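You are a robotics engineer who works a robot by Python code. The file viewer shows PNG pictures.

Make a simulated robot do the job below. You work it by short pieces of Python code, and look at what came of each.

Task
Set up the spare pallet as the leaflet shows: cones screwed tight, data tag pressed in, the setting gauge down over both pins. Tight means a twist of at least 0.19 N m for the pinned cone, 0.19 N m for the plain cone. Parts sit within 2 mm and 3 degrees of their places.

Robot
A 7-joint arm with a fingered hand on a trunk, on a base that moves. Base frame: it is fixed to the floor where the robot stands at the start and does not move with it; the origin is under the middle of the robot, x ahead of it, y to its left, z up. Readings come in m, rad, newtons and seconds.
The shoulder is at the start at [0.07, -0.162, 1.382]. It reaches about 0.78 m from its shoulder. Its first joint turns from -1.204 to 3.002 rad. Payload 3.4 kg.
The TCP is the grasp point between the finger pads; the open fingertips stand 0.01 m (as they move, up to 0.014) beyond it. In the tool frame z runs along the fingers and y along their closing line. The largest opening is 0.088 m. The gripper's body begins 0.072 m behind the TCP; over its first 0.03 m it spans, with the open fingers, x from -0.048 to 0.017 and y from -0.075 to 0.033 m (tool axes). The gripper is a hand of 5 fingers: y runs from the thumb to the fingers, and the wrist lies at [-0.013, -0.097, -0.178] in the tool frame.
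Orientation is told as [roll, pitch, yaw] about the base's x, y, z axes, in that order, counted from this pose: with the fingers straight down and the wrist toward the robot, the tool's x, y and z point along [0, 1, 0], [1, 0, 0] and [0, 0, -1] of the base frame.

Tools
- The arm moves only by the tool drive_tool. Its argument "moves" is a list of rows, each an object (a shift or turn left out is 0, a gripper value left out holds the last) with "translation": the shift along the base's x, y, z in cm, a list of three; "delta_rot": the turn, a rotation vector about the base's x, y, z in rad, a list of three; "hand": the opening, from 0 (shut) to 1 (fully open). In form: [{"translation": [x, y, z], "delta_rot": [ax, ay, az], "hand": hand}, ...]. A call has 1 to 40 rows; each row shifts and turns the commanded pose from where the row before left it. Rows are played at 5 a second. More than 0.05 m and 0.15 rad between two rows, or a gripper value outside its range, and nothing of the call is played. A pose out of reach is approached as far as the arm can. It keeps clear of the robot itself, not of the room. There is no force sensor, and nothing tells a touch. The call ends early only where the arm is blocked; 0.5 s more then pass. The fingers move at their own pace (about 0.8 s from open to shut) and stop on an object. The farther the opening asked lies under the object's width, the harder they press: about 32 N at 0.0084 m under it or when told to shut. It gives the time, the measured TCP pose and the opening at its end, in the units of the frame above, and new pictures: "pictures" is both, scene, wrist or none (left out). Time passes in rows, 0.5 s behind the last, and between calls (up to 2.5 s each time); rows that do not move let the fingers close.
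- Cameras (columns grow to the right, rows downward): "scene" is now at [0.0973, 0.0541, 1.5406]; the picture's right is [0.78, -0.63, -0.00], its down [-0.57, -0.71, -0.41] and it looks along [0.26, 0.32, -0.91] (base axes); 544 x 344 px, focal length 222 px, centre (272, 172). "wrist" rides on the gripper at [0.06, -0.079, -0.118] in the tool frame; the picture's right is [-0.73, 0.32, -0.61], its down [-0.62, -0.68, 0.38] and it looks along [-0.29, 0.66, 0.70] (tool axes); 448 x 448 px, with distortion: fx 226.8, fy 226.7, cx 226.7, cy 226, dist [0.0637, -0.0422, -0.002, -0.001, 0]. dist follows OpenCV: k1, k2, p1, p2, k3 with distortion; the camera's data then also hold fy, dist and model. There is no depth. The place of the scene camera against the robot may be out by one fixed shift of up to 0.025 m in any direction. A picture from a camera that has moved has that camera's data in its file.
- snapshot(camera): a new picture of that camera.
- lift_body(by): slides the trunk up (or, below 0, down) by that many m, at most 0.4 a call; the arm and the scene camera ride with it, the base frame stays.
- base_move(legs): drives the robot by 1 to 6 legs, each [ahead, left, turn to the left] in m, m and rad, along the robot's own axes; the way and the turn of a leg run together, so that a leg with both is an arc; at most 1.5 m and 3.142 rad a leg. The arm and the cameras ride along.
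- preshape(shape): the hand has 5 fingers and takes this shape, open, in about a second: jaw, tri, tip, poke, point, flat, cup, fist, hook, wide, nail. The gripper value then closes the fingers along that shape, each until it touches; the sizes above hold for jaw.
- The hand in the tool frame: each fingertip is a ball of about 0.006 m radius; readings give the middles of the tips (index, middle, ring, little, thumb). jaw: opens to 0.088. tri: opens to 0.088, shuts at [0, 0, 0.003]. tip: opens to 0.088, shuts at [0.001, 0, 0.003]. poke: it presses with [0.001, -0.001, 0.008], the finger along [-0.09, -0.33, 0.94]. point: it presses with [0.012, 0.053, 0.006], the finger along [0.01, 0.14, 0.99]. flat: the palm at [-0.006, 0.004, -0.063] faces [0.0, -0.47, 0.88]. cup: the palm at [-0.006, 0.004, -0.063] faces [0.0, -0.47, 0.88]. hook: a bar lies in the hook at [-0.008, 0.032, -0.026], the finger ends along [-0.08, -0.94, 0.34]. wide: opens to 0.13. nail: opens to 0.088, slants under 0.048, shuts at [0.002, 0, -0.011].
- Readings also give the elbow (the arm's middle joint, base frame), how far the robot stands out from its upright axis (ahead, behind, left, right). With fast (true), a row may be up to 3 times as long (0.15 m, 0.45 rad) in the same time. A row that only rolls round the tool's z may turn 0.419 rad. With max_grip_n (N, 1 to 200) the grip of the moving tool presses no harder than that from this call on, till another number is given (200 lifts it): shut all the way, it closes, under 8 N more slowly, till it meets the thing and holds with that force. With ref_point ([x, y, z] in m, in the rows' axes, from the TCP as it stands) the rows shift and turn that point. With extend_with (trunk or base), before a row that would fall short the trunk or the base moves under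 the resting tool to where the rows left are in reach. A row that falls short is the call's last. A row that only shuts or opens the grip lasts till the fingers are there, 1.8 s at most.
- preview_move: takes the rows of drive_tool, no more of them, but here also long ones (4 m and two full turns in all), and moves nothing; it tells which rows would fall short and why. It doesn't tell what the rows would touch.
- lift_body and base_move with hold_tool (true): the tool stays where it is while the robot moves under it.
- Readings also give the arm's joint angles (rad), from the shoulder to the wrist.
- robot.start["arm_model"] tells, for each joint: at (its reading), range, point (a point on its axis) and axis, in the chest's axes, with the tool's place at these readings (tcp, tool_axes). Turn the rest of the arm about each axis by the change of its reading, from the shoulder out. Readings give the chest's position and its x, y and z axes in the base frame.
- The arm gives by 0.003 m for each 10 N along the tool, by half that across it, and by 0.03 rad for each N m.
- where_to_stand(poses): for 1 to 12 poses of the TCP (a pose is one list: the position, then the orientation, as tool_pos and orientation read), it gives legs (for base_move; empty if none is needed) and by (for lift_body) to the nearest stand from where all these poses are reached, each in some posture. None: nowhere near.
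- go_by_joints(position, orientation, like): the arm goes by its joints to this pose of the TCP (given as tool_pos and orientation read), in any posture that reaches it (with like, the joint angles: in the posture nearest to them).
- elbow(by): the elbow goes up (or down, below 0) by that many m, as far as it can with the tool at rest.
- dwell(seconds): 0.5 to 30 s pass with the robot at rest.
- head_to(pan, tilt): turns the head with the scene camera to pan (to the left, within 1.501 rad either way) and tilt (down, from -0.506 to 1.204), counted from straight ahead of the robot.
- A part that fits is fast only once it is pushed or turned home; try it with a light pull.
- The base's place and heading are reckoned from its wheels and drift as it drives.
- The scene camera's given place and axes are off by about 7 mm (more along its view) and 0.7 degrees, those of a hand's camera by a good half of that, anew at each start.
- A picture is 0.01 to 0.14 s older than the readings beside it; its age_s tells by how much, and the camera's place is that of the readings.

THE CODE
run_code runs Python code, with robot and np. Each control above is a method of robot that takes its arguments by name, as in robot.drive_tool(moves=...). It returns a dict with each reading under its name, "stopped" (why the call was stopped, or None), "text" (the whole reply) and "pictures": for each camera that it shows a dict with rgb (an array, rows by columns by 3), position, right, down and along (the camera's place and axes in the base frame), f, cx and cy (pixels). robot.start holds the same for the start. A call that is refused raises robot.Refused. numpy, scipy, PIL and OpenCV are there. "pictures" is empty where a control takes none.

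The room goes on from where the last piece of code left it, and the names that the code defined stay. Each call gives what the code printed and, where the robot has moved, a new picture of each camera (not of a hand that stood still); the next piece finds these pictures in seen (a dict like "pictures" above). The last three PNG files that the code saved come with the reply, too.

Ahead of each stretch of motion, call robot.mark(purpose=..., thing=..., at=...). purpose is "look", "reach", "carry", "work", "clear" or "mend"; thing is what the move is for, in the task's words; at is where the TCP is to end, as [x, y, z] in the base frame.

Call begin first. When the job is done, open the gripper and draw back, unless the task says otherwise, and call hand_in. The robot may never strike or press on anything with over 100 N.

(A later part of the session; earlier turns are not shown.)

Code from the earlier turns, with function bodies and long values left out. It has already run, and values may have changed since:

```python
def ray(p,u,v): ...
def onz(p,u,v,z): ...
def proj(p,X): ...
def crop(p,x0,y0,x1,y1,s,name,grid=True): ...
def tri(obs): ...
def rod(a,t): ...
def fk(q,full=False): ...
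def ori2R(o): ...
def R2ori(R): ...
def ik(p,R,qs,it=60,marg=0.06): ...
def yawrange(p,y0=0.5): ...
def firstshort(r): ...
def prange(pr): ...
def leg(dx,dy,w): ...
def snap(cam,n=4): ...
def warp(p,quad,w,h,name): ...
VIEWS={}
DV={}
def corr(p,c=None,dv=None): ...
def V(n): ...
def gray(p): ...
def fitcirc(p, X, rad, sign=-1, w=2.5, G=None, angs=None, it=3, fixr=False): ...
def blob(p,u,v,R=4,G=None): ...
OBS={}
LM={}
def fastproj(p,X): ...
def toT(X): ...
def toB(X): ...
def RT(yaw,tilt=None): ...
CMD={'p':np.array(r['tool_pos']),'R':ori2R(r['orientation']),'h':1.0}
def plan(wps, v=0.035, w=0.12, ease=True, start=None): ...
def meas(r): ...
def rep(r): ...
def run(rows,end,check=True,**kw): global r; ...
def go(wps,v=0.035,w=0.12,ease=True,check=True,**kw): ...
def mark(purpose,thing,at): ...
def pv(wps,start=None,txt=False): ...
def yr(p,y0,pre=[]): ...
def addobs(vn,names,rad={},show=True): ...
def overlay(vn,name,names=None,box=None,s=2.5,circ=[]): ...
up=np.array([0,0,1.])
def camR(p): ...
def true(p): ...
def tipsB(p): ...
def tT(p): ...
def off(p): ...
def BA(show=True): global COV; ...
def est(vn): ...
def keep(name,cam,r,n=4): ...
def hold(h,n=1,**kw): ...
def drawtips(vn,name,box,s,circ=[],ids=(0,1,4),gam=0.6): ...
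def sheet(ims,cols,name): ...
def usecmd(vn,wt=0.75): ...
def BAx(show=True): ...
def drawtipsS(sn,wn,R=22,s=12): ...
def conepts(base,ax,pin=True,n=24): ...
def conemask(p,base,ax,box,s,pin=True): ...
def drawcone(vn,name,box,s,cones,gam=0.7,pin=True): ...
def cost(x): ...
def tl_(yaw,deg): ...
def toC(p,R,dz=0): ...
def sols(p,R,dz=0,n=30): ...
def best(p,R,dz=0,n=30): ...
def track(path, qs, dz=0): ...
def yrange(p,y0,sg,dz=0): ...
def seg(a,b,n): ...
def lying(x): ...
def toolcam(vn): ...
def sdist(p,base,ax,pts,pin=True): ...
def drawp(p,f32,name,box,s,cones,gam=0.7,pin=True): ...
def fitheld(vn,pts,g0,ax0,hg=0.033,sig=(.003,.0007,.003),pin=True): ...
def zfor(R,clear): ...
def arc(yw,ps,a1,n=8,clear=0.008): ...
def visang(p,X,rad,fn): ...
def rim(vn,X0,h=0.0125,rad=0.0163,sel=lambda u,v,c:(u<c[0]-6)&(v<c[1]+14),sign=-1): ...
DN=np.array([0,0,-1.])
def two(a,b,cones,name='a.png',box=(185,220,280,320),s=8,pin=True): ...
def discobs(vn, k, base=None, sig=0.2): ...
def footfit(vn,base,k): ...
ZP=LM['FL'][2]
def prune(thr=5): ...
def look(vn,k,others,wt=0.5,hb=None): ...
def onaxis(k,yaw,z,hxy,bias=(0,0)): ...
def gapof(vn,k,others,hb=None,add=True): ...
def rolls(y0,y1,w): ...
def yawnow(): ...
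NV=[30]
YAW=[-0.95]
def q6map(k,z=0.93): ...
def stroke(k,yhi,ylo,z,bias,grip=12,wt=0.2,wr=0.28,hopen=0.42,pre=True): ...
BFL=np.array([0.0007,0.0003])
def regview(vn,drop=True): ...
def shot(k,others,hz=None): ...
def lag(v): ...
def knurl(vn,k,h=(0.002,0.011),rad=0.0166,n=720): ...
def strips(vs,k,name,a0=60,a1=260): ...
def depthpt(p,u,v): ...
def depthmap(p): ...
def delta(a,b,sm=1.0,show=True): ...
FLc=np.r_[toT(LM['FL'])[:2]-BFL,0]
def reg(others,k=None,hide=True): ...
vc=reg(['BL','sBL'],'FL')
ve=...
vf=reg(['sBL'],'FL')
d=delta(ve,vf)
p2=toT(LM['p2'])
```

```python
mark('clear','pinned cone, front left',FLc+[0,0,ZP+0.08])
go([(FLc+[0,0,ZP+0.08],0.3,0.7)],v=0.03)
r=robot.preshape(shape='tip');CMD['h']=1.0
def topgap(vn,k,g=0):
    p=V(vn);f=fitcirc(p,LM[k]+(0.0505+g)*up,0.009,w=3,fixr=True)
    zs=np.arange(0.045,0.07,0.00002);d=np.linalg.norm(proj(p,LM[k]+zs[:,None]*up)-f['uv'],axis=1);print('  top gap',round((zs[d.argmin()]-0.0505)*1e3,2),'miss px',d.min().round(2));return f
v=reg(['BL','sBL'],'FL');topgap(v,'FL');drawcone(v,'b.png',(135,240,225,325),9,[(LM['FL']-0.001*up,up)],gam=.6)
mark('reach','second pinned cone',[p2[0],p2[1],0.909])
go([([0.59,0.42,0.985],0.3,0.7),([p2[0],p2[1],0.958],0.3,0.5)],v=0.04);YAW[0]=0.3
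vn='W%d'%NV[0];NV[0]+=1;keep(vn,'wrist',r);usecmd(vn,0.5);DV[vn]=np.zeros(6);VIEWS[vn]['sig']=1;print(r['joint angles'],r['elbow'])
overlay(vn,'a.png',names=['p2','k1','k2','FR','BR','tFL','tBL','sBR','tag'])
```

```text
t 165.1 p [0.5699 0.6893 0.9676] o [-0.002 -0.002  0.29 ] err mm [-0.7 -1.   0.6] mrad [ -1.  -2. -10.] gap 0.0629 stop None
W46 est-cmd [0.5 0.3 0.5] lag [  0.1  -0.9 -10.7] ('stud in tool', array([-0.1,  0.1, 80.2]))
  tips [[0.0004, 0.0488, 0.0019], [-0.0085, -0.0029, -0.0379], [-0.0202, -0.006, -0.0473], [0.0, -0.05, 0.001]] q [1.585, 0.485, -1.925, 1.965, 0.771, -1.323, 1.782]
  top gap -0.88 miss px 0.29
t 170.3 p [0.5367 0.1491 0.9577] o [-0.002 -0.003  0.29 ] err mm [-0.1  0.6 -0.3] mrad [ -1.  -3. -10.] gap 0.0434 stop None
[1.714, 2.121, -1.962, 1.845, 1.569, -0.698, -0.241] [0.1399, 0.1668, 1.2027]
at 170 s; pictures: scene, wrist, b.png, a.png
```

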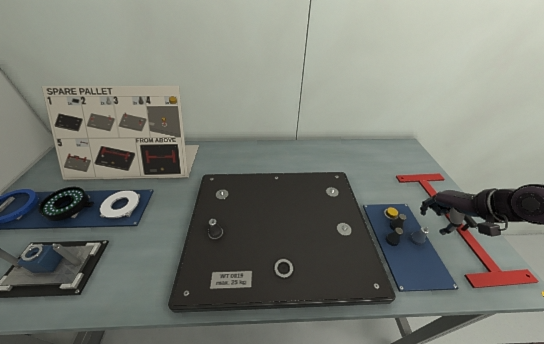

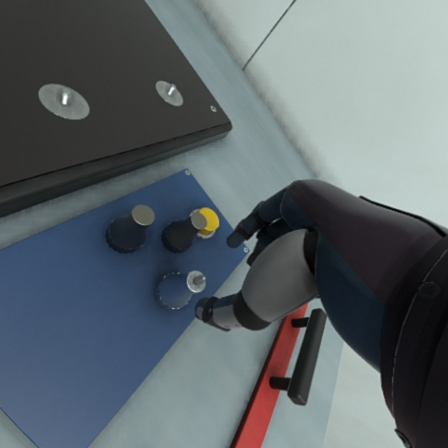

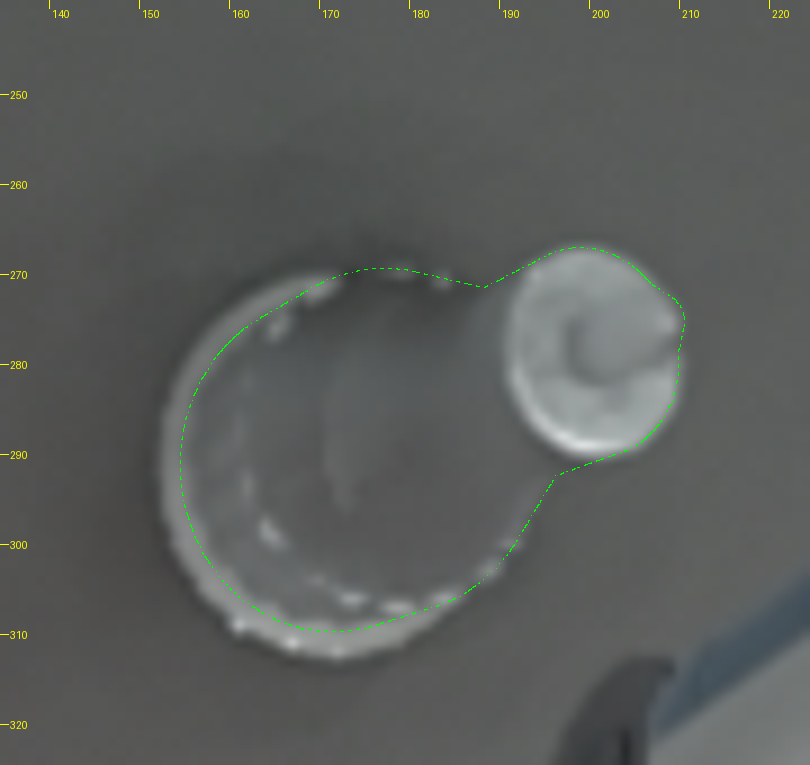

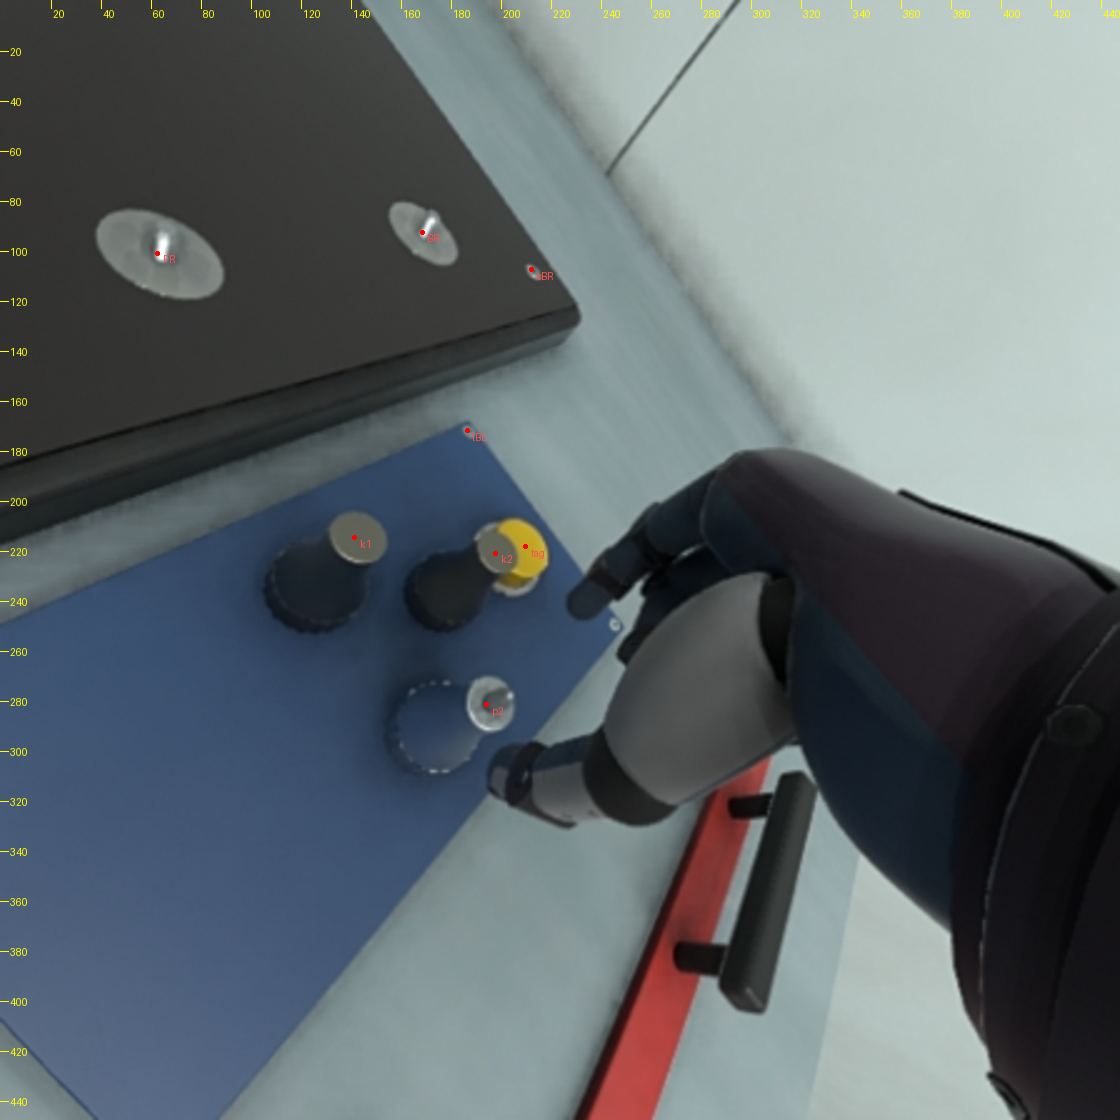

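```python
CMD['R']=RT(0.29);YAW[0]=0.29
addobs(vn,['FR','BR','sBR','k1','p2'])
for k in list(OBS):
    if k[0]==vn:OBS[k]=(OBS[k][0],OBS[k][1]*0.6)
BA(False);x,R=est(vn);e=x-CMD['p'];print('est-cmd',toT(e)*1e3,toT(LM['p2']))
GT=np.array([0.0005,-0.001,-0.0085])
def topinch(k,yaw,e):
    tg=toT(LM[k]-RT(yaw)@GT-e);go([(tg,yaw,0.34)],v=0.017);YAW[0]=yaw
def checkpinch(k,others):
    vn='W%d'%NV[0];NV[0]+=1;keep(vn,'wrist',r);usecmd(vn,0.6);DV[vn]=np.zeros(6)
    addobs(vn,others,show=False);regview(vn);x,R=est(vn);p=V(vn);f2=fitcirc(p,LM[k],0.009,w=3,fixr=True)
    g=R.T@(f2['X']-x);print(vn,'est-cmd',(toT(x-CMD['p'])*1e3).round(1),'top in tool: map',(R.T@(LM[k]-x)*1e3).round(1),'direct',(g*1e3).round(1),f2['rms'],f2['n'],[r['fingertips'][i] for i in(0,4)])
    drawtips(vn,'a.png',(165,215,275,325),8,circ=[(LM[k],.009),(LM[k]-0.038*up,.0165)],ids=(0,4));return vn,(g+R.T@(LM[k]-x))/2
topinch('p2',0.3,e*0.7)
v,g=checkpinch('p2',['FR','BR','k1'])
```

```text
W47 FR [ 62.6 100.7] -> [ 64.7  101.19] r 0.019 0.11 72
W47 BR [168.5  92.4] -> [169.37  93.01] r 0.0191 0.06 70
W47 sBR [212.3 107.4] -> [212.89 108.53]
W47 k1 [141.4 214.6] -> [143.27 214.43] r 0.0089 0.11 72
W47 p2 [194.3 281.4] -> [195.97 280.89] r 0.0089 0.12 71
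cost 143.2 dof 360 wrist [ 0.3 -0.8 -5.2 -3.5 -3.7  5.3] +- [0.2 0.2 0.4 1.  1.  0.9]
est-cmd [-1.43172604  0.8070682  -0.58163254] [0.53711883 0.14812096 0.91652234]
t 171.6 p [0.5401 0.1465 0.9095] o [ 0.003 -0.005  0.3  ] err mm [ 0.9 -0.9  1.1] mrad [ 4. -4.  0.] gap 0.0268 stop None
W48 est-cmd [-0.3  0.2 -0.3] top in tool: map [ 1.1 -1.5 -8.3] direct [ 0.4 -0.9 -8.3] 0.1279590768499702 47 [[0.0004, 0.0198, 0.0034], [-0.0009, -0.0213, 0.003]]
at 172 s; pictures: scene, wrist, a.png
```

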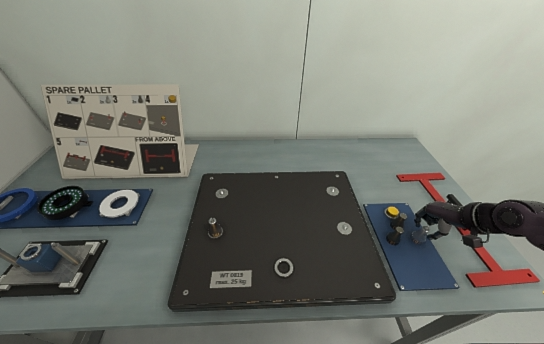

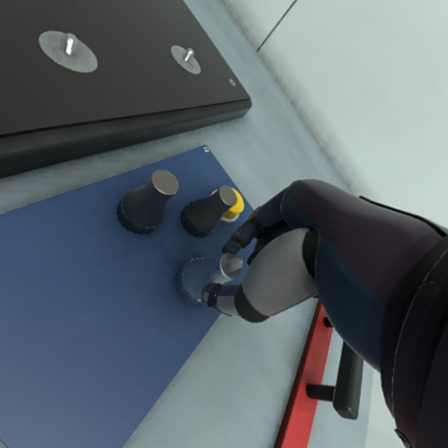

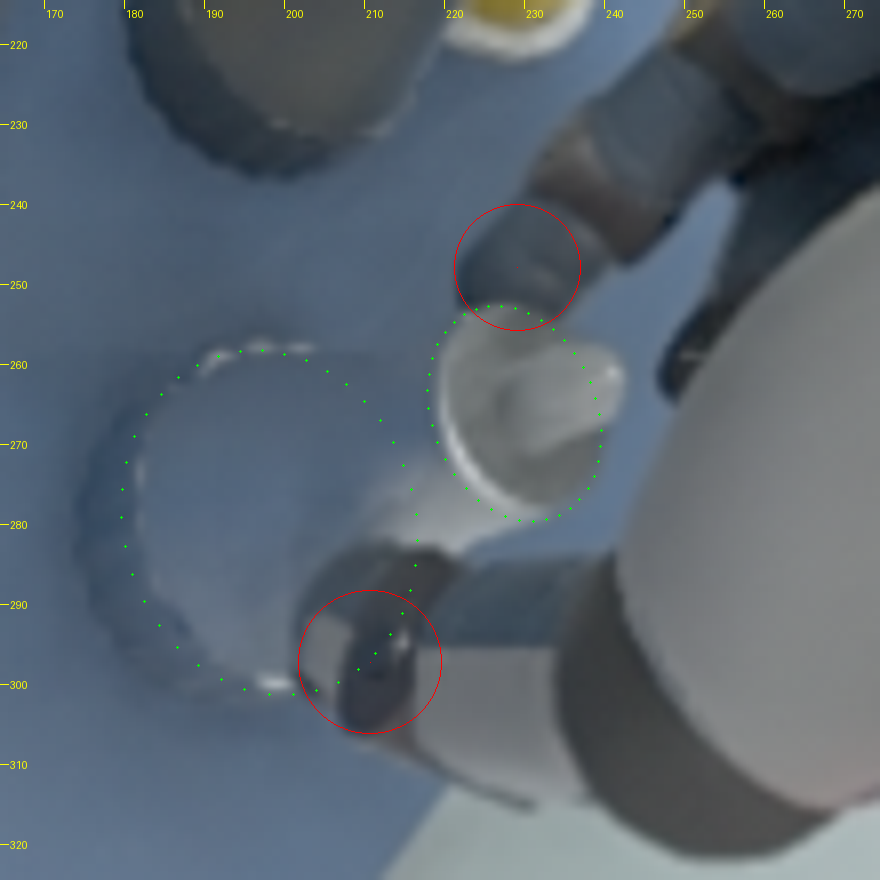

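```python
def pinch():
    run([{'hand':0.0}],{'h':0.0},check=False,max_grip_n=7);run([{'hand':0.0}],{},check=False,max_grip_n=12);print([r['fingertips'][i] for i in(0,4)])
    vn='W%d'%NV[0];NV[0]+=1;keep(vn,'wrist',r);usecmd(vn,0.6);DV[vn]=np.zeros(6)
    p=toolcam(vn);f=fitcirc(p,np.r_[g[:2],g[2]],0.009,w=3,fixr=True);print('top in tool',(f['X']*1e3).round(1))
    ok=0.009<r['finger_gap']<0.017 and abs(f['X'][0]-0.0003)<0.0018 and abs(r['fingertips'][0][0])<0.002
    return vn,f['X'],ok
vp,top,ok=pinch()
if ok:
    HBz=g[2]+0.0500;HB=np.r_[top[:2],HBz];Y0=1.45;c0=toT(CMD['p'])
    tg=toT(LM['BR']+0.016*up-RT(Y0)@HB)
    mark('carry','second pinned cone to the back-right stud',tg)
    go([(c0+[0,0,0.045],0.35,None),(c0+[0.012,0.012,0.068],0.45,None),([0.66,0.29,0.973],1.15,None),(tg,Y0,None)],v=0.026,w=0.13);YAW[0]=Y0
    print([r['fingertips'][i] for i in(0,4)],r['joint angles'],r['elbow'])
    vn='W%d'%NV[0];NV[0]+=1;keep(vn,'wrist',r);usecmd(vn,0.6);DV[vn]=np.zeros(6)
    overlay(vn,'b.png',names=['FR','BR','sBR','sBM','BL','FL','sFR','sFL','sBL'])
    two(vp,vn,[(HB,DN)],box=(155,230,255,320))
```

```text
t 173.1 p [0.5397 0.1464 0.9095] o [ 0.003 -0.005  0.3  ] err mm [ 0.5 -0.9  1.1] mrad [ 4. -4.  0.] gap 0.0144 stop None
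t 173.7 p [0.5399 0.1465 0.9095] o [ 0.003 -0.005  0.3  ] err mm [ 0.6 -0.9  1.1] mrad [ 4. -4.  0.] gap 0.0136 stop None
[[-0.0003, 0.0123, 0.0031], [0.0001, -0.012, 0.002]]
top in tool [ 0.5  0.8 -8.3]
t 177.8 p [0.7012 0.3411 0.9446] o [-0.006 -0.005  1.45 ] err mm [-1.5 -0.8 -0.5] mrad [ 4. -7.  0.] gap 0.0148 stop None
[[0.002, 0.0131, 0.0036], [-0.0009, -0.0107, 0.002]] [1.548, 1.154, -1.99, 1.054, 2.498, -1.047, -1.539] [0.3467, 0.3656, 1.2164]
at 178 s; pictures: scene, wrist, b.png, a.png
```

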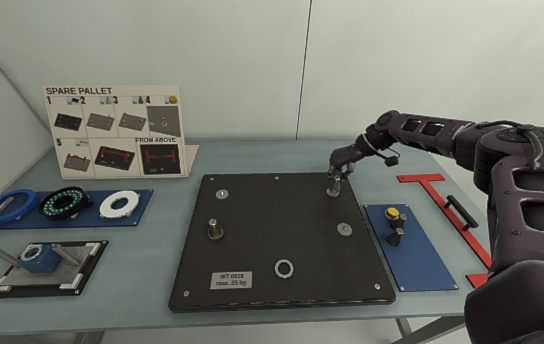

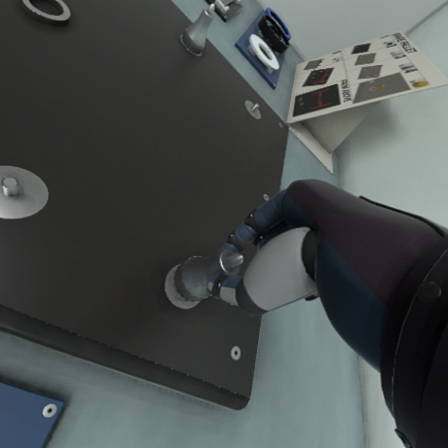

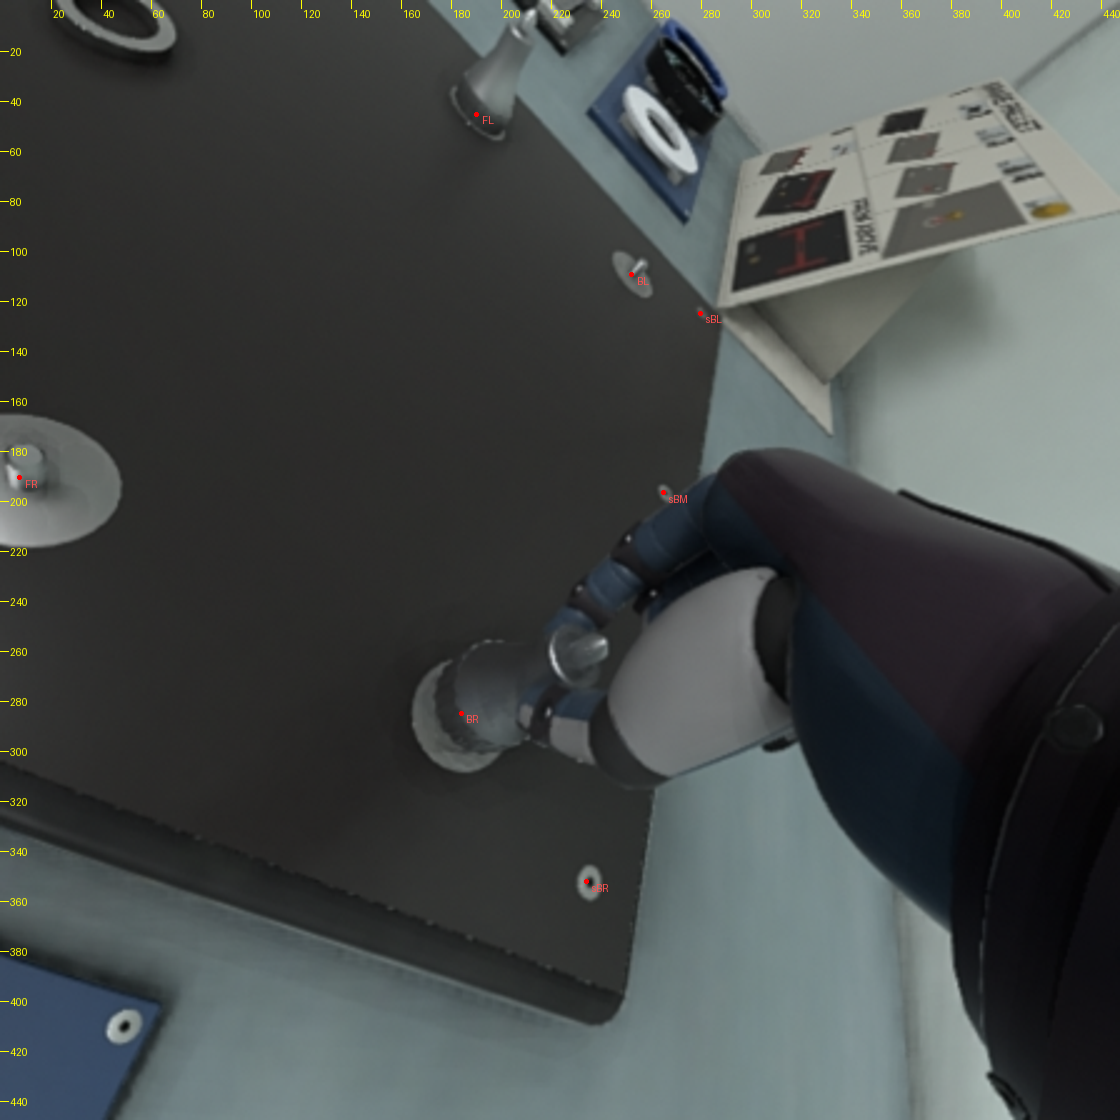

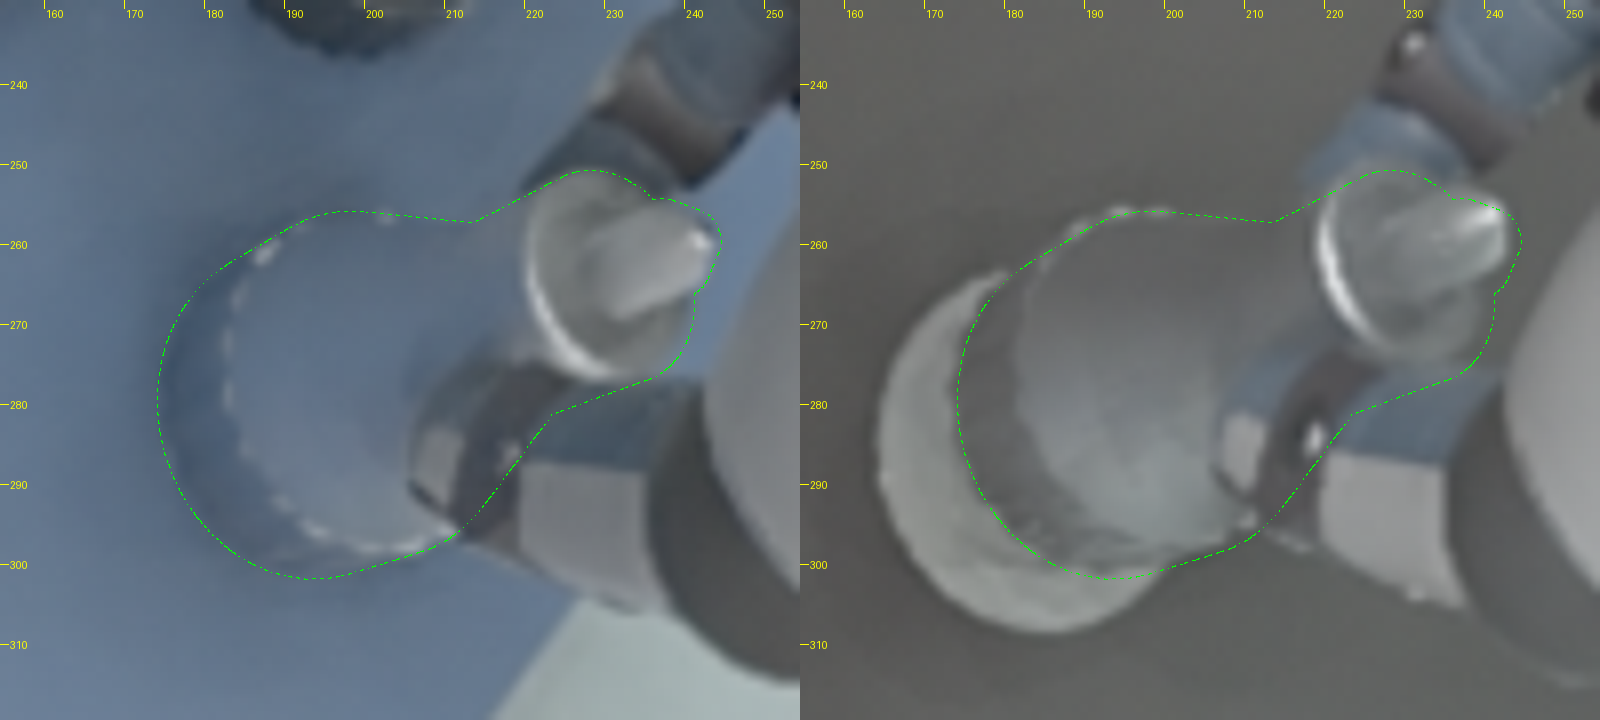

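```python
def align(vn,k,others,hb):
    x,R=est(vn);discobs(vn,k,x+R@hb);addobs(vn,others,show=False);BA(False);x,R=est(vn)
    f=footfit(vn,x+R@hb,k);ft=R.T@(f['X']-x)+[0.0004,-0.0005,0]
    p=V(vn);f2=fitcirc(p,x+R@(hb-[0,0,0.05]),0.009,w=3,fixr=True);tp=R.T@(f2['X']-x)
    d=toT(x+R@ft-LM[k]);print('est-cmd',(toT(x-CMD['p'])*1e3).round(1),'foot in tool',(ft*1e3).round(1),round(f['rms'],2),f['n'],'top in tool',(tp*1e3).round(1),'foot-stud',(d*1e3).round(1));return ft,d
HB,d=align(vn,'BR',['FR','sBR','BL'],HB)
assert np.abs(d[:2]).max()<0.005
c0=toT(CMD['p']);tg=c0-[d[0],d[1],0]
mark('work','second pinned cone onto the back-right stud',tg-[0,0,d[2]-0.0045])
go([(tg-[0,0,d[2]-0.0135],Y0,None),(tg-[0,0,d[2]-0.0035],Y0,None)],v=0.003);print([r['fingertips'][i] for i in(0,4)])
v=shot('BR',['FR','sBR']);two(vn,v,[(HB,DN)],box=(155,230,255,320))
```

```text
cost 149.4 dof 368 wrist [ 0.3 -0.8 -5.2 -3.6 -3.6  4.9] +- [0.2 0.2 0.4 0.9 1.  0.9]
est-cmd [-1.4 -0.1 -0.2] foot in tool [ 1.7  0.4 41.6] 0.24 35 top in tool [ 1.6  1.8 -8.4] foot-stud [-2.7 -0.3 15.8]
t 179.6 p [0.7062 0.3398 0.9342] o [-0.002 -0.003  1.449] err mm [ 0.8 -2.4  1.5] mrad [ 3. -2. -1.] gap 0.0126 stop None
[[0.0022, 0.0131, 0.0026], [0.003, -0.0109, 0.0026]]
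FR out
W51 est-cmd [-0.3 -0.9  0.1] hand gap 3.86 stud in tool [ 2.9  1.  45.5] top gap 3.6 miss px 0.09
  tips [0.0022, 0.0131, 0.0026] [0.003, -0.0109, 0.0026] q [1.388, 1.119, -1.815, 0.965, 2.452, -1.077, -1.564]
at 180 s; pictures: scene, wrist, a.png
```

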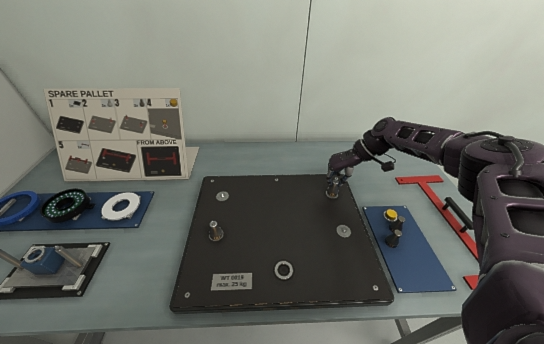

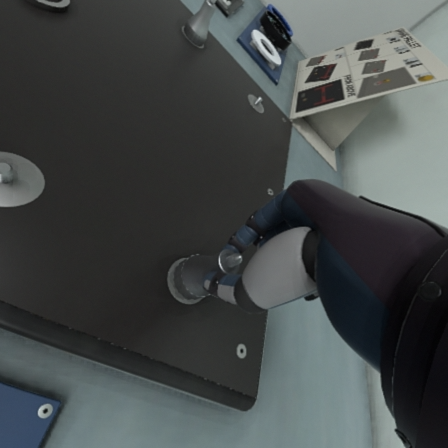

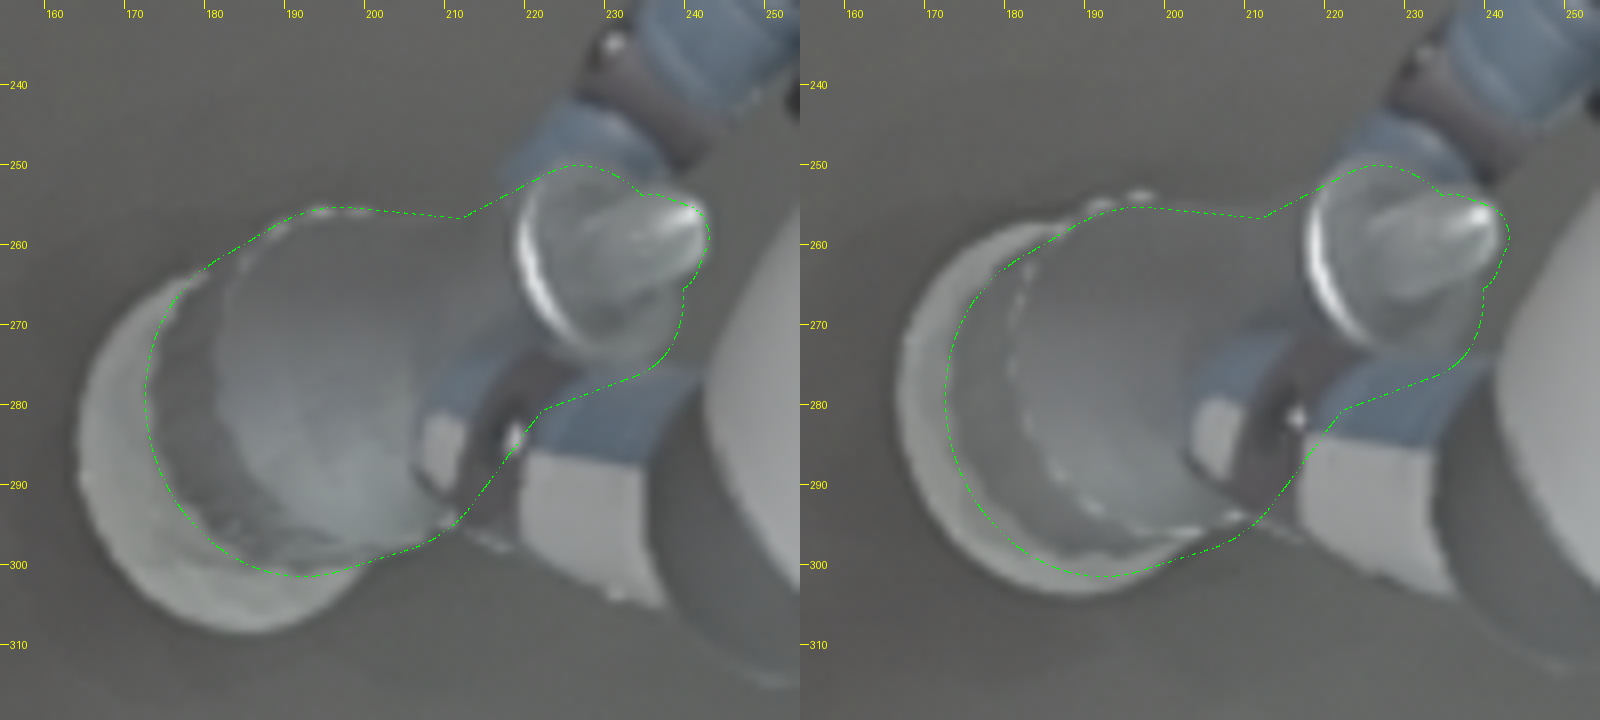

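```python
def first(k,y0,y1,hxy,bias,push=0.0012):
    c0=toT(CMD['p']);ys=np.linspace(y0,y1,9);d0=c0-onaxis(k,y0,c0[2],hxy,bias);print('d0',d0*1e3)
    w=[(onaxis(k,y,c0[2]-push*min(1,i/1.5)-0.0005*i/8,hxy,bias)+d0*max(0,1-i/2),y,None) for i,y in enumerate(ys)][1:]
    res=go(w,w=0.145)
    if res is not None:YAW[0]=y1
    return res
BBR=np.array([-0.0003,-0.0004])
mark('work','screw the pinned cone on the back-right stud',toT(CMD['p']))
if first('BR',Y0,-0.85,np.array([0.0018,0.0006,0]),BBR):
    vn='W%d'%NV[0];NV[0]+=1;keep(vn,'wrist',r);usecmd(vn,0.5);DV[vn]=np.zeros(6);VIEWS[vn]['sig']=1
    x,R=est(vn);discobs(vn,'BR',x+R@HB);addobs(vn,['sBR']);regview(vn);gapof(vn,'BR',[],add=False);print(r['joint angles'],r['elbow'],[r['fingertips'][i] for i in(0,4)])
    overlay(vn,'b.png',names=['FR','BR','sBR','sBM','k1','k2','tBL','tFL']);two(v,vn,[(HB,DN)],box=(155,230,255,320))
```

```text
d0 [ 0.72699362 -0.07588925  0.        ]
t 183.5 p [0.7007 0.3423 0.9338] o [-0.003  0.001 -0.848] err mm [-0.5 -0.1  2.8] mrad [-1.  3.  2.] gap 0.0137 stop None
W52 sBR [197.9 205.3] -> [198.15 206.18]
W52 est-cmd [-0.1  0.3  1.7] hand gap 3.74 stud in tool [ 1.2  1.1 45.4] top gap 3.52 miss px 0.03
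[1.548, 1.086, -2.004, 1.651, 0.876, -1.346, 2.023] [0.3507, 0.3858, 1.2257] [[0.0022, 0.0131, 0.0026], [0.0002, -0.0112, 0.0018]]
at 183 s; pictures: scene, wrist, b.png, a.png
```

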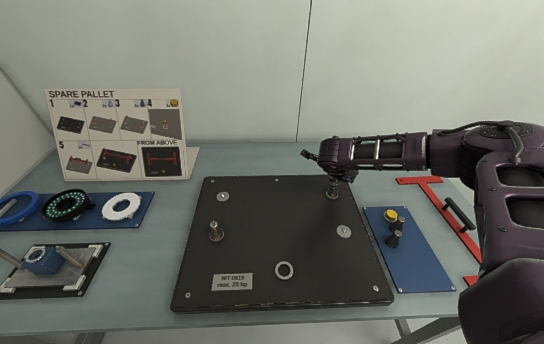

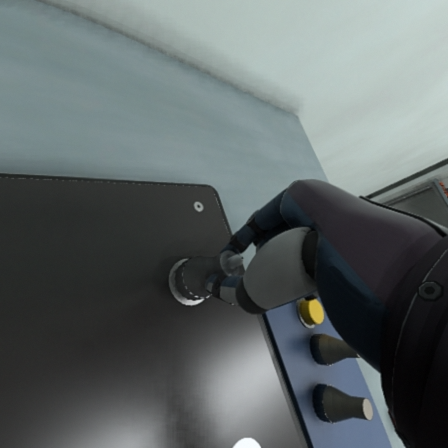

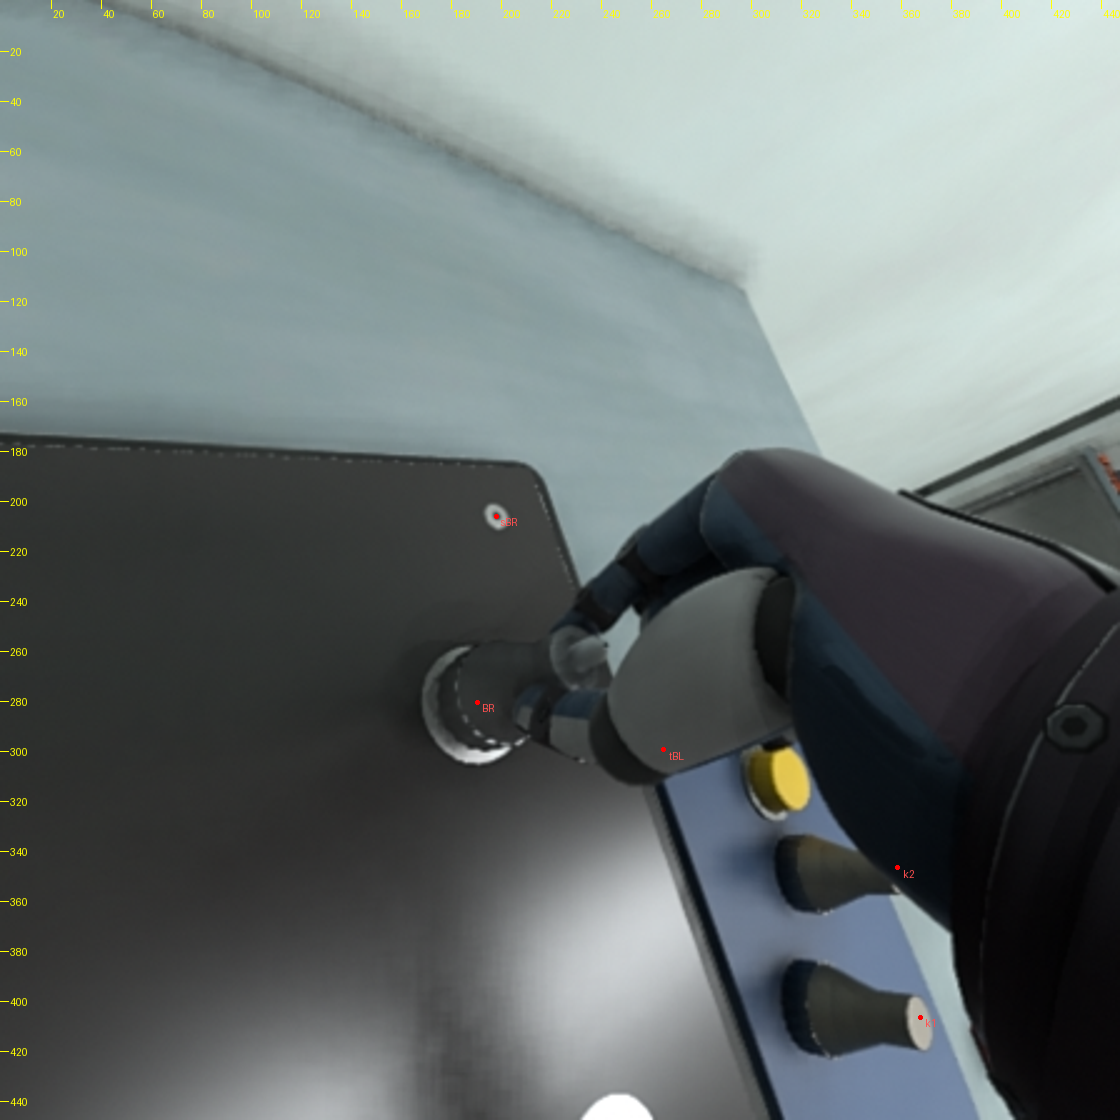

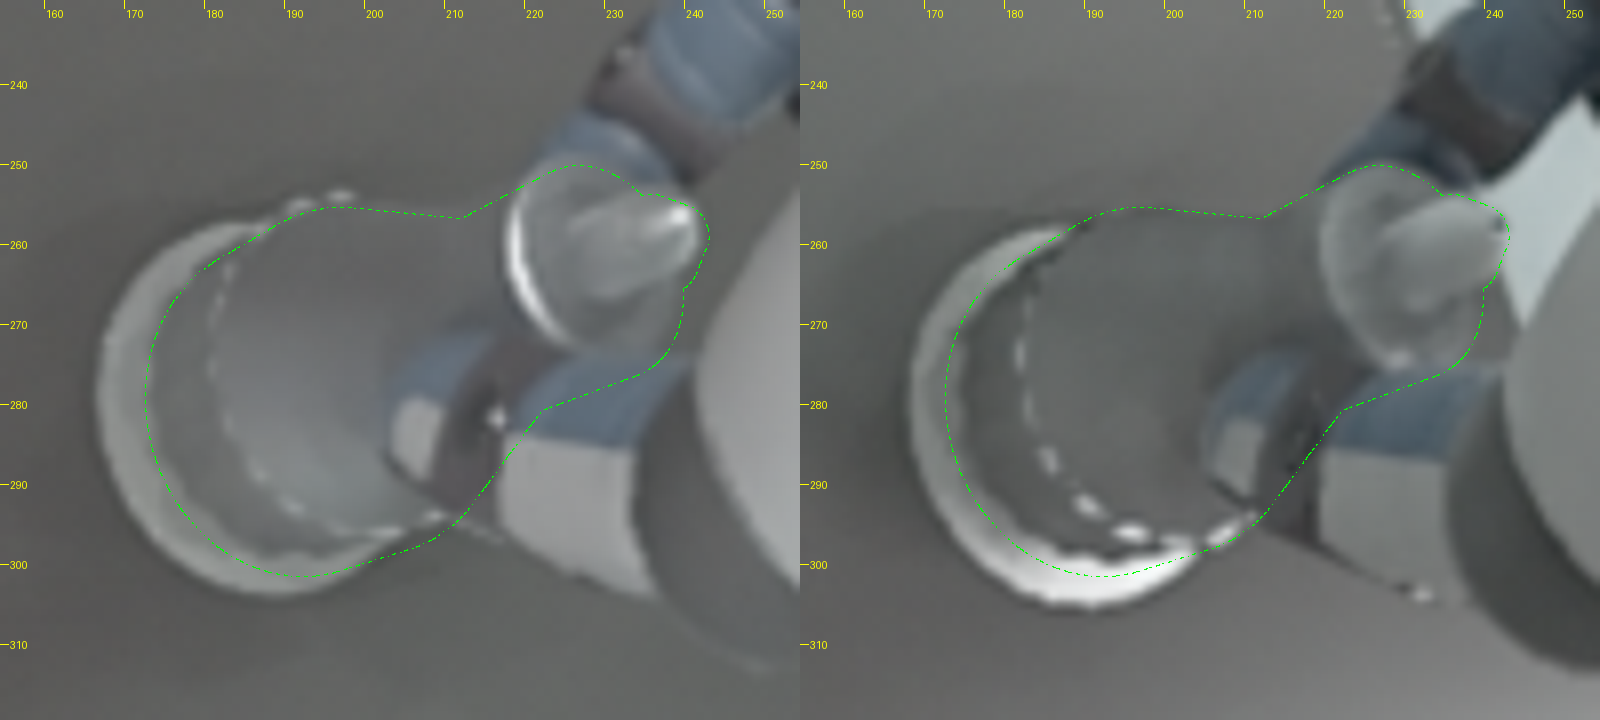

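```python
GAPS={}
def shot(k,others):
    vn='W%d'%NV[0];NV[0]+=1
    keep(vn,'wrist',r);usecmd(vn,0.5);DV[vn]=np.zeros(6);VIEWS[vn]['sig']=1
    g0=GAPS.get(k,[3.5])[-1]*1e-3
    discobs(vn,k,LM[k]+max(g0+0.0005,0)*up);addobs(vn,others,show=False);regview(vn);x,R=est(vn);p=V(vn)
    f=fitcirc(p,LM[k]+(0.0505+g0-0.0004)*up,0.009,w=3,fixr=True)
    zs=np.arange(0.045,0.07,0.00002);d=np.linalg.norm(proj(p,LM[k]+zs[:,None]*up)-f['uv'],axis=1);gp_=(zs[d.argmin()]-0.0505)*1e3
    GAPS.setdefault(k,[]).append(round(gp_,2))
    print('  ',vn,'top gap',round(gp_,2),'miss',d.min().round(2),'stud in tool',(R.T@(LM[k]-x)*1e3).round(1),'lag',lag(vn),'tips',r['fingertips'][0],r['fingertips'][4],'elbow z',r['elbow'][2]);return vn
def rundown(k,yhi,ylo,bias,others,n,stop=-0.2):
    for i in range(n):
        g0=GAPS.get(k,[3.5])[-1]
        if g0<stop:break
        z=ZP+0.0505+g0*1e-3-0.0003-0.0085
        if not stroke(k,yhi,ylo,z,bias):return None
        v=shot(k,others)
        if abs(r['fingertips'][0][0])>0.006:print('index dragged');break
    return v
v=rundown('BR',1.5,-0.85,BBR,['sBR'],3);two(vn,v,[],box=(155,230,255,320))
```

```text
t 191.4 p [0.7027 0.3414 0.9333] o [-0.002 -0.008 -0.849] err mm [-0.3 -1.6  1.1] mrad [-7. -4.  1.] gap 0.014 stop None
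   W53 top gap 3.28 miss 0.01 stud in tool [ 0.7 -0.2 45.2] lag [-7.7 -1.1  3.2] tips [0.0026, 0.012, 0.0029] [0.0011, -0.0126, 0.0012] elbow z 1.2234
t 199.4 p [0.7025 0.3412 0.9333] o [-0.004 -0.002 -0.852] err mm [-0.5 -1.9  1.3] mrad [-4.  2. -2.] gap 0.0126 stop None
   W54 top gap 2.7 miss 0.21 stud in tool [ 1.  -0.1 44.7] lag [-4.4  3.2 -1.8] tips [0.0012, 0.0123, 0.0035] [-0.0008, -0.0124, 0.0023] elbow z 1.2259
t 207.4 p [0.7022 0.3407 0.9336] o [ 0.001 -0.006 -0.845] err mm [-0.8 -2.3  2.2] mrad [-4. -5.  5.] gap 0.0128 stop None
   W55 top gap 2.46 miss 0.07 stud in tool [ 0.2 -0.1 44.3] lag [-2.7 -2.   7.4] tips [0.0012, 0.0123, 0.0035] [0.0004, -0.0119, 0.0029] elbow z 1.2254
at 207 s; pictures: scene, wrist, a.png
```

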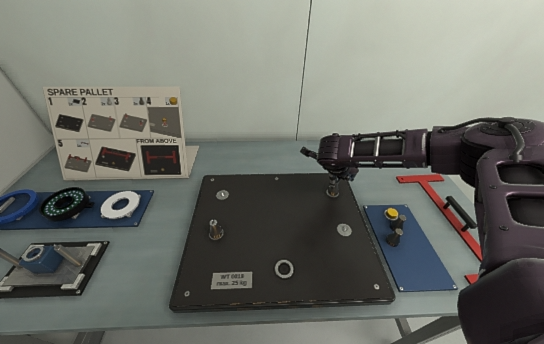

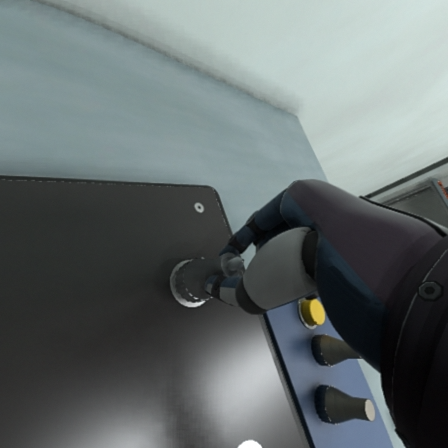

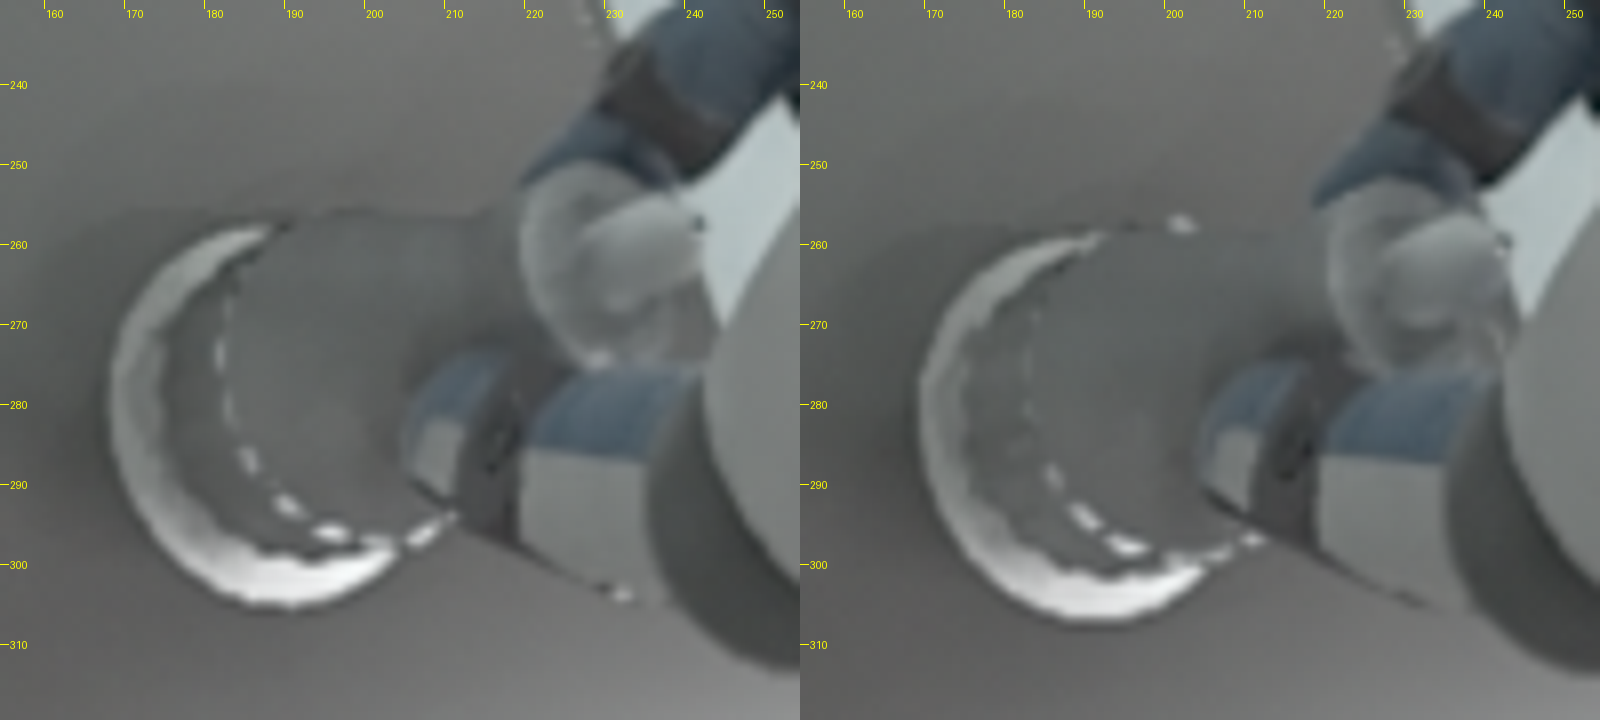

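```python
v=rundown('BR',1.5,-0.85,BBR,['sBR'],7,stop=-0.1);print(GAPS);two(vn,v,[],box=(155,230,255,320))
```

```text
t 215.3 p [0.7035 0.341  0.9317] o [ 0.     0.    -0.847] err mm [ 0.5 -2.1  0.5] mrad [0. 0. 3.] gap 0.0143 stop None
   W56 top gap 2.34 miss 0.21 stud in tool [-0.  -0.2 44. ] lag [0.6 2.4 2.1] tips [0.0, 0.0115, 0.0032] [-0.0009, -0.0128, 0.0021] elbow z 1.2227
t 223.3 p [0.702  0.3407 0.9328] o [-0.003  0.    -0.849] err mm [-1.  -2.3  1.6] mrad [-2.  2.  1.] gap 0.0125 stop None
   W57 top gap 1.44 miss 0.02 stud in tool [ 0.8 -0.3 44.4] lag [-2.6  3.   1.1] tips [0.0022, 0.0111, 0.0029] [0.0012, -0.0129, 0.0029] elbow z 1.224
t 231.3 p [0.7023 0.341  0.9299] o [-0.    -0.004 -0.844] err mm [-0.7 -2.  -0.3] mrad [-3. -3.  6.] gap 0.012 stop None
   W58 top gap 0.74 miss 0.11 stud in tool [ 0.6 -0.1 42.9] lag [-3.9 -0.2  4.6] tips [-0.0003, 0.0121, 0.0037] [-0.0001, -0.0132, 0.0027] elbow z 1.223
t 239.0 p [0.7028 0.3403 0.9309] o [ 0.     0.    -0.847] err mm [-0.2 -2.8  1.4] mrad [0. 0. 3.] gap 0.0116 stop None
   W59 top gap 0.5 miss 0.04 stud in tool [-0.1 -0.5 42.6] lag [-0.3  0.7  2.9] tips [0.0012, 0.0123, 0.003] [0.0008, -0.0123, 0.0021] elbow z 1.2216
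t 246.8 p [0.71   0.3455 0.9307] o [ 0.013  0.002 -0.835] err mm [7.1 2.5 1.5] mrad [10. -8. 15.] gap 0.0053 stop None
   W60 top gap -0.7 miss 0.78 stud in tool [-8.4 -0.9 41.9] lag [ 8.9 -7.1 15.3] tips [0.0037, 0.0046, 0.0037] [0.0047, -0.0024, -0.0002] elbow z 1.2232
{'BR': [np.float64(3.28), np.float64(2.7), np.float64(2.46), np.float64(2.34), np.float64(1.44), np.float64(0.74), np.float64(0.5), np.float64(-0.7)]}
at 247 s; pictures: scene, wrist, a.png
```

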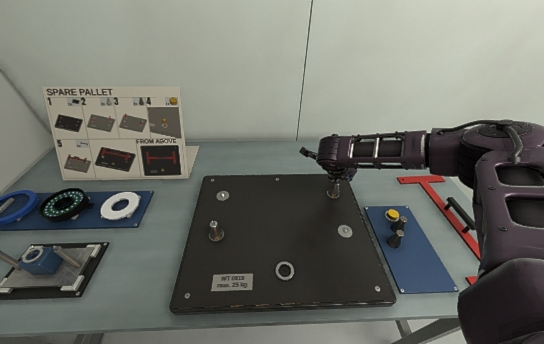

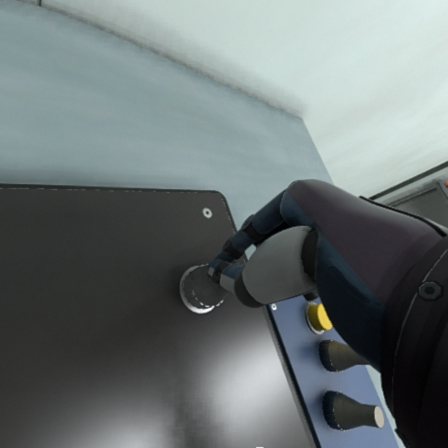

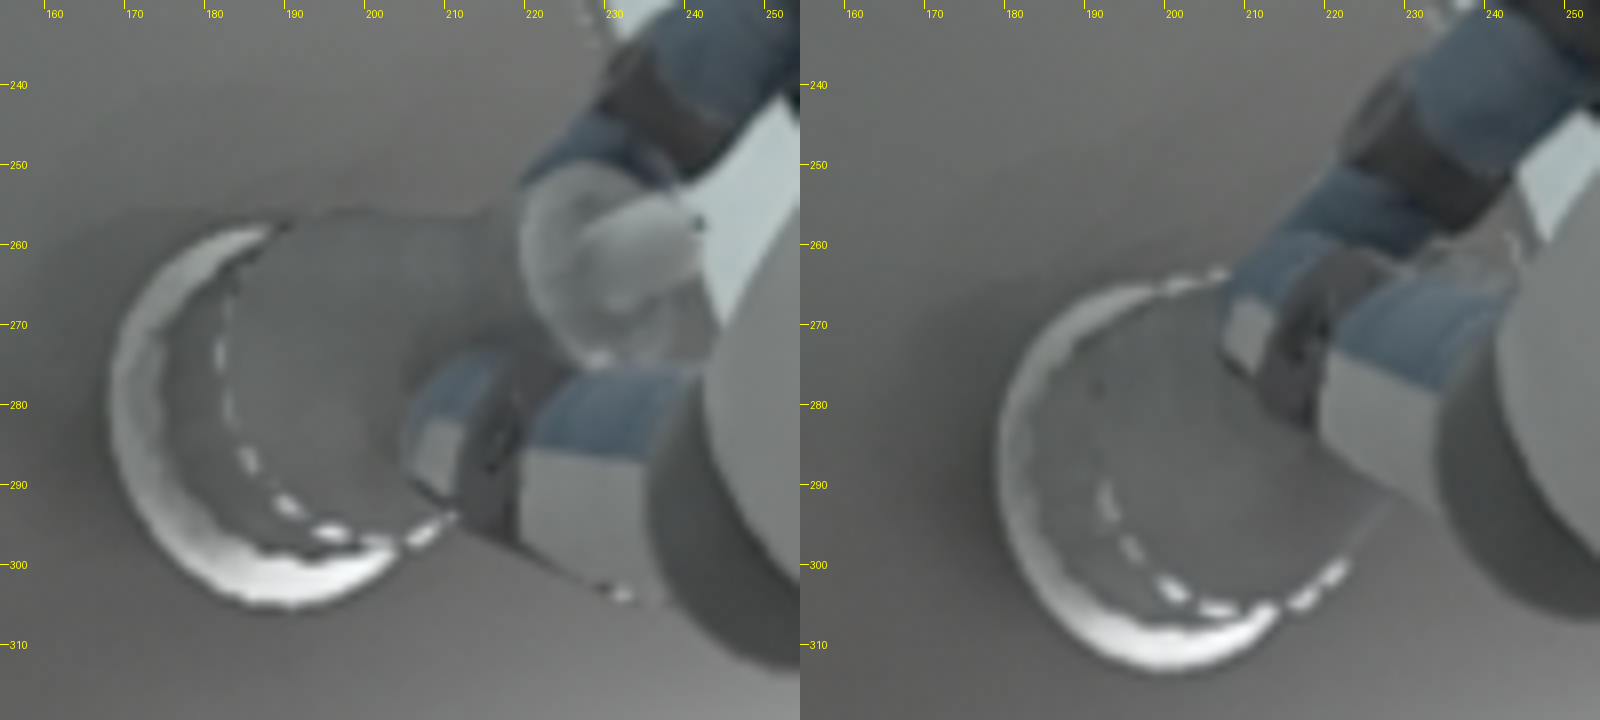

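```python
hold(0.5);GAPS['BR'][-1]=0.3;v=shot('BR',['sBR'])
BRc=np.r_[toT(LM['BR'])[:2]-BBR,0]
mark('work','tighten the back-right pinned cone by its foot',BRc+[0,0,ZP+0.011])
def tofoot(k,bias,ymid,yhi):
    Cc=np.r_[toT(LM[k])[:2]-bias,0]
    go([(Cc+[0,0,ZP+0.075],ymid,0.7)],v=0.02,w=0.145)
    global r
    r=robot.preshape(shape='tri');CMD['h']=1.0
    go([(Cc+[0,0,ZP+0.04],(ymid+2*yhi)/3,0.62),(Cc+[0,0,ZP+0.0108],yhi,0.55)],v=0.02,w=0.145);YAW[0]=yhi
tofoot('BR',BBR,0.0,1.0)
va=reg(['sBR','sBM','BL'],'BR');drawcone(va,'a.png',(170,215,290,330),8,[(LM['BR'],up)],gam=.6)
```

```text
t 248.0 p [0.7021 0.3415 0.9297] o [-0.001  0.001 -0.845] err mm [-0.9 -1.5  0.5] mrad [0. 1. 5.] gap 0.0444 stop None
   W61 top gap 0.32 miss 0.01 stud in tool [ 0.7 -0.5 42.2] lag [-0.9  3.6  5. ] tips [0.0006, 0.0276, 0.0032] [0.0003, -0.0287, 0.0016] elbow z 1.2242
t 250.7 p [0.7015 0.3414 0.9627] o [-0.002  0.     0.002] err mm [-1.5 -1.6  0.7] mrad [-2. -0.  2.] gap 0.061 stop None
t 253.9 p [0.704  0.3415 0.8986] o [ 1.000e-03 -8.000e-03  1.004e+00] err mm [ 1.  -1.5  0.8] mrad [ 7. -3.  4.] gap 0.0454 stop None
  large residuals {'BR': np.float64(5.8), 'sBR': np.float64(8.8), 'sBM': np.float64(0.9), 'BL': np.float64(0.9)}
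W62 est-cmd [-2.  -2.5  2.1] lag [ 1.  -4.8  1.8] ('stud in tool', array([-0.2,  2.6, 12.6]))
  tips [[0.0065, 0.0296, 0.0041], [-0.0074, 0.0283, 0.0039], [-0.0205, -0.006, -0.0467], [0.0006, -0.0277, 0.003]] q [1.302, 1.225, -1.827, 1.23, 2.325, -0.618, -1.1]
at 254 s; pictures: scene, wrist, a.png
```

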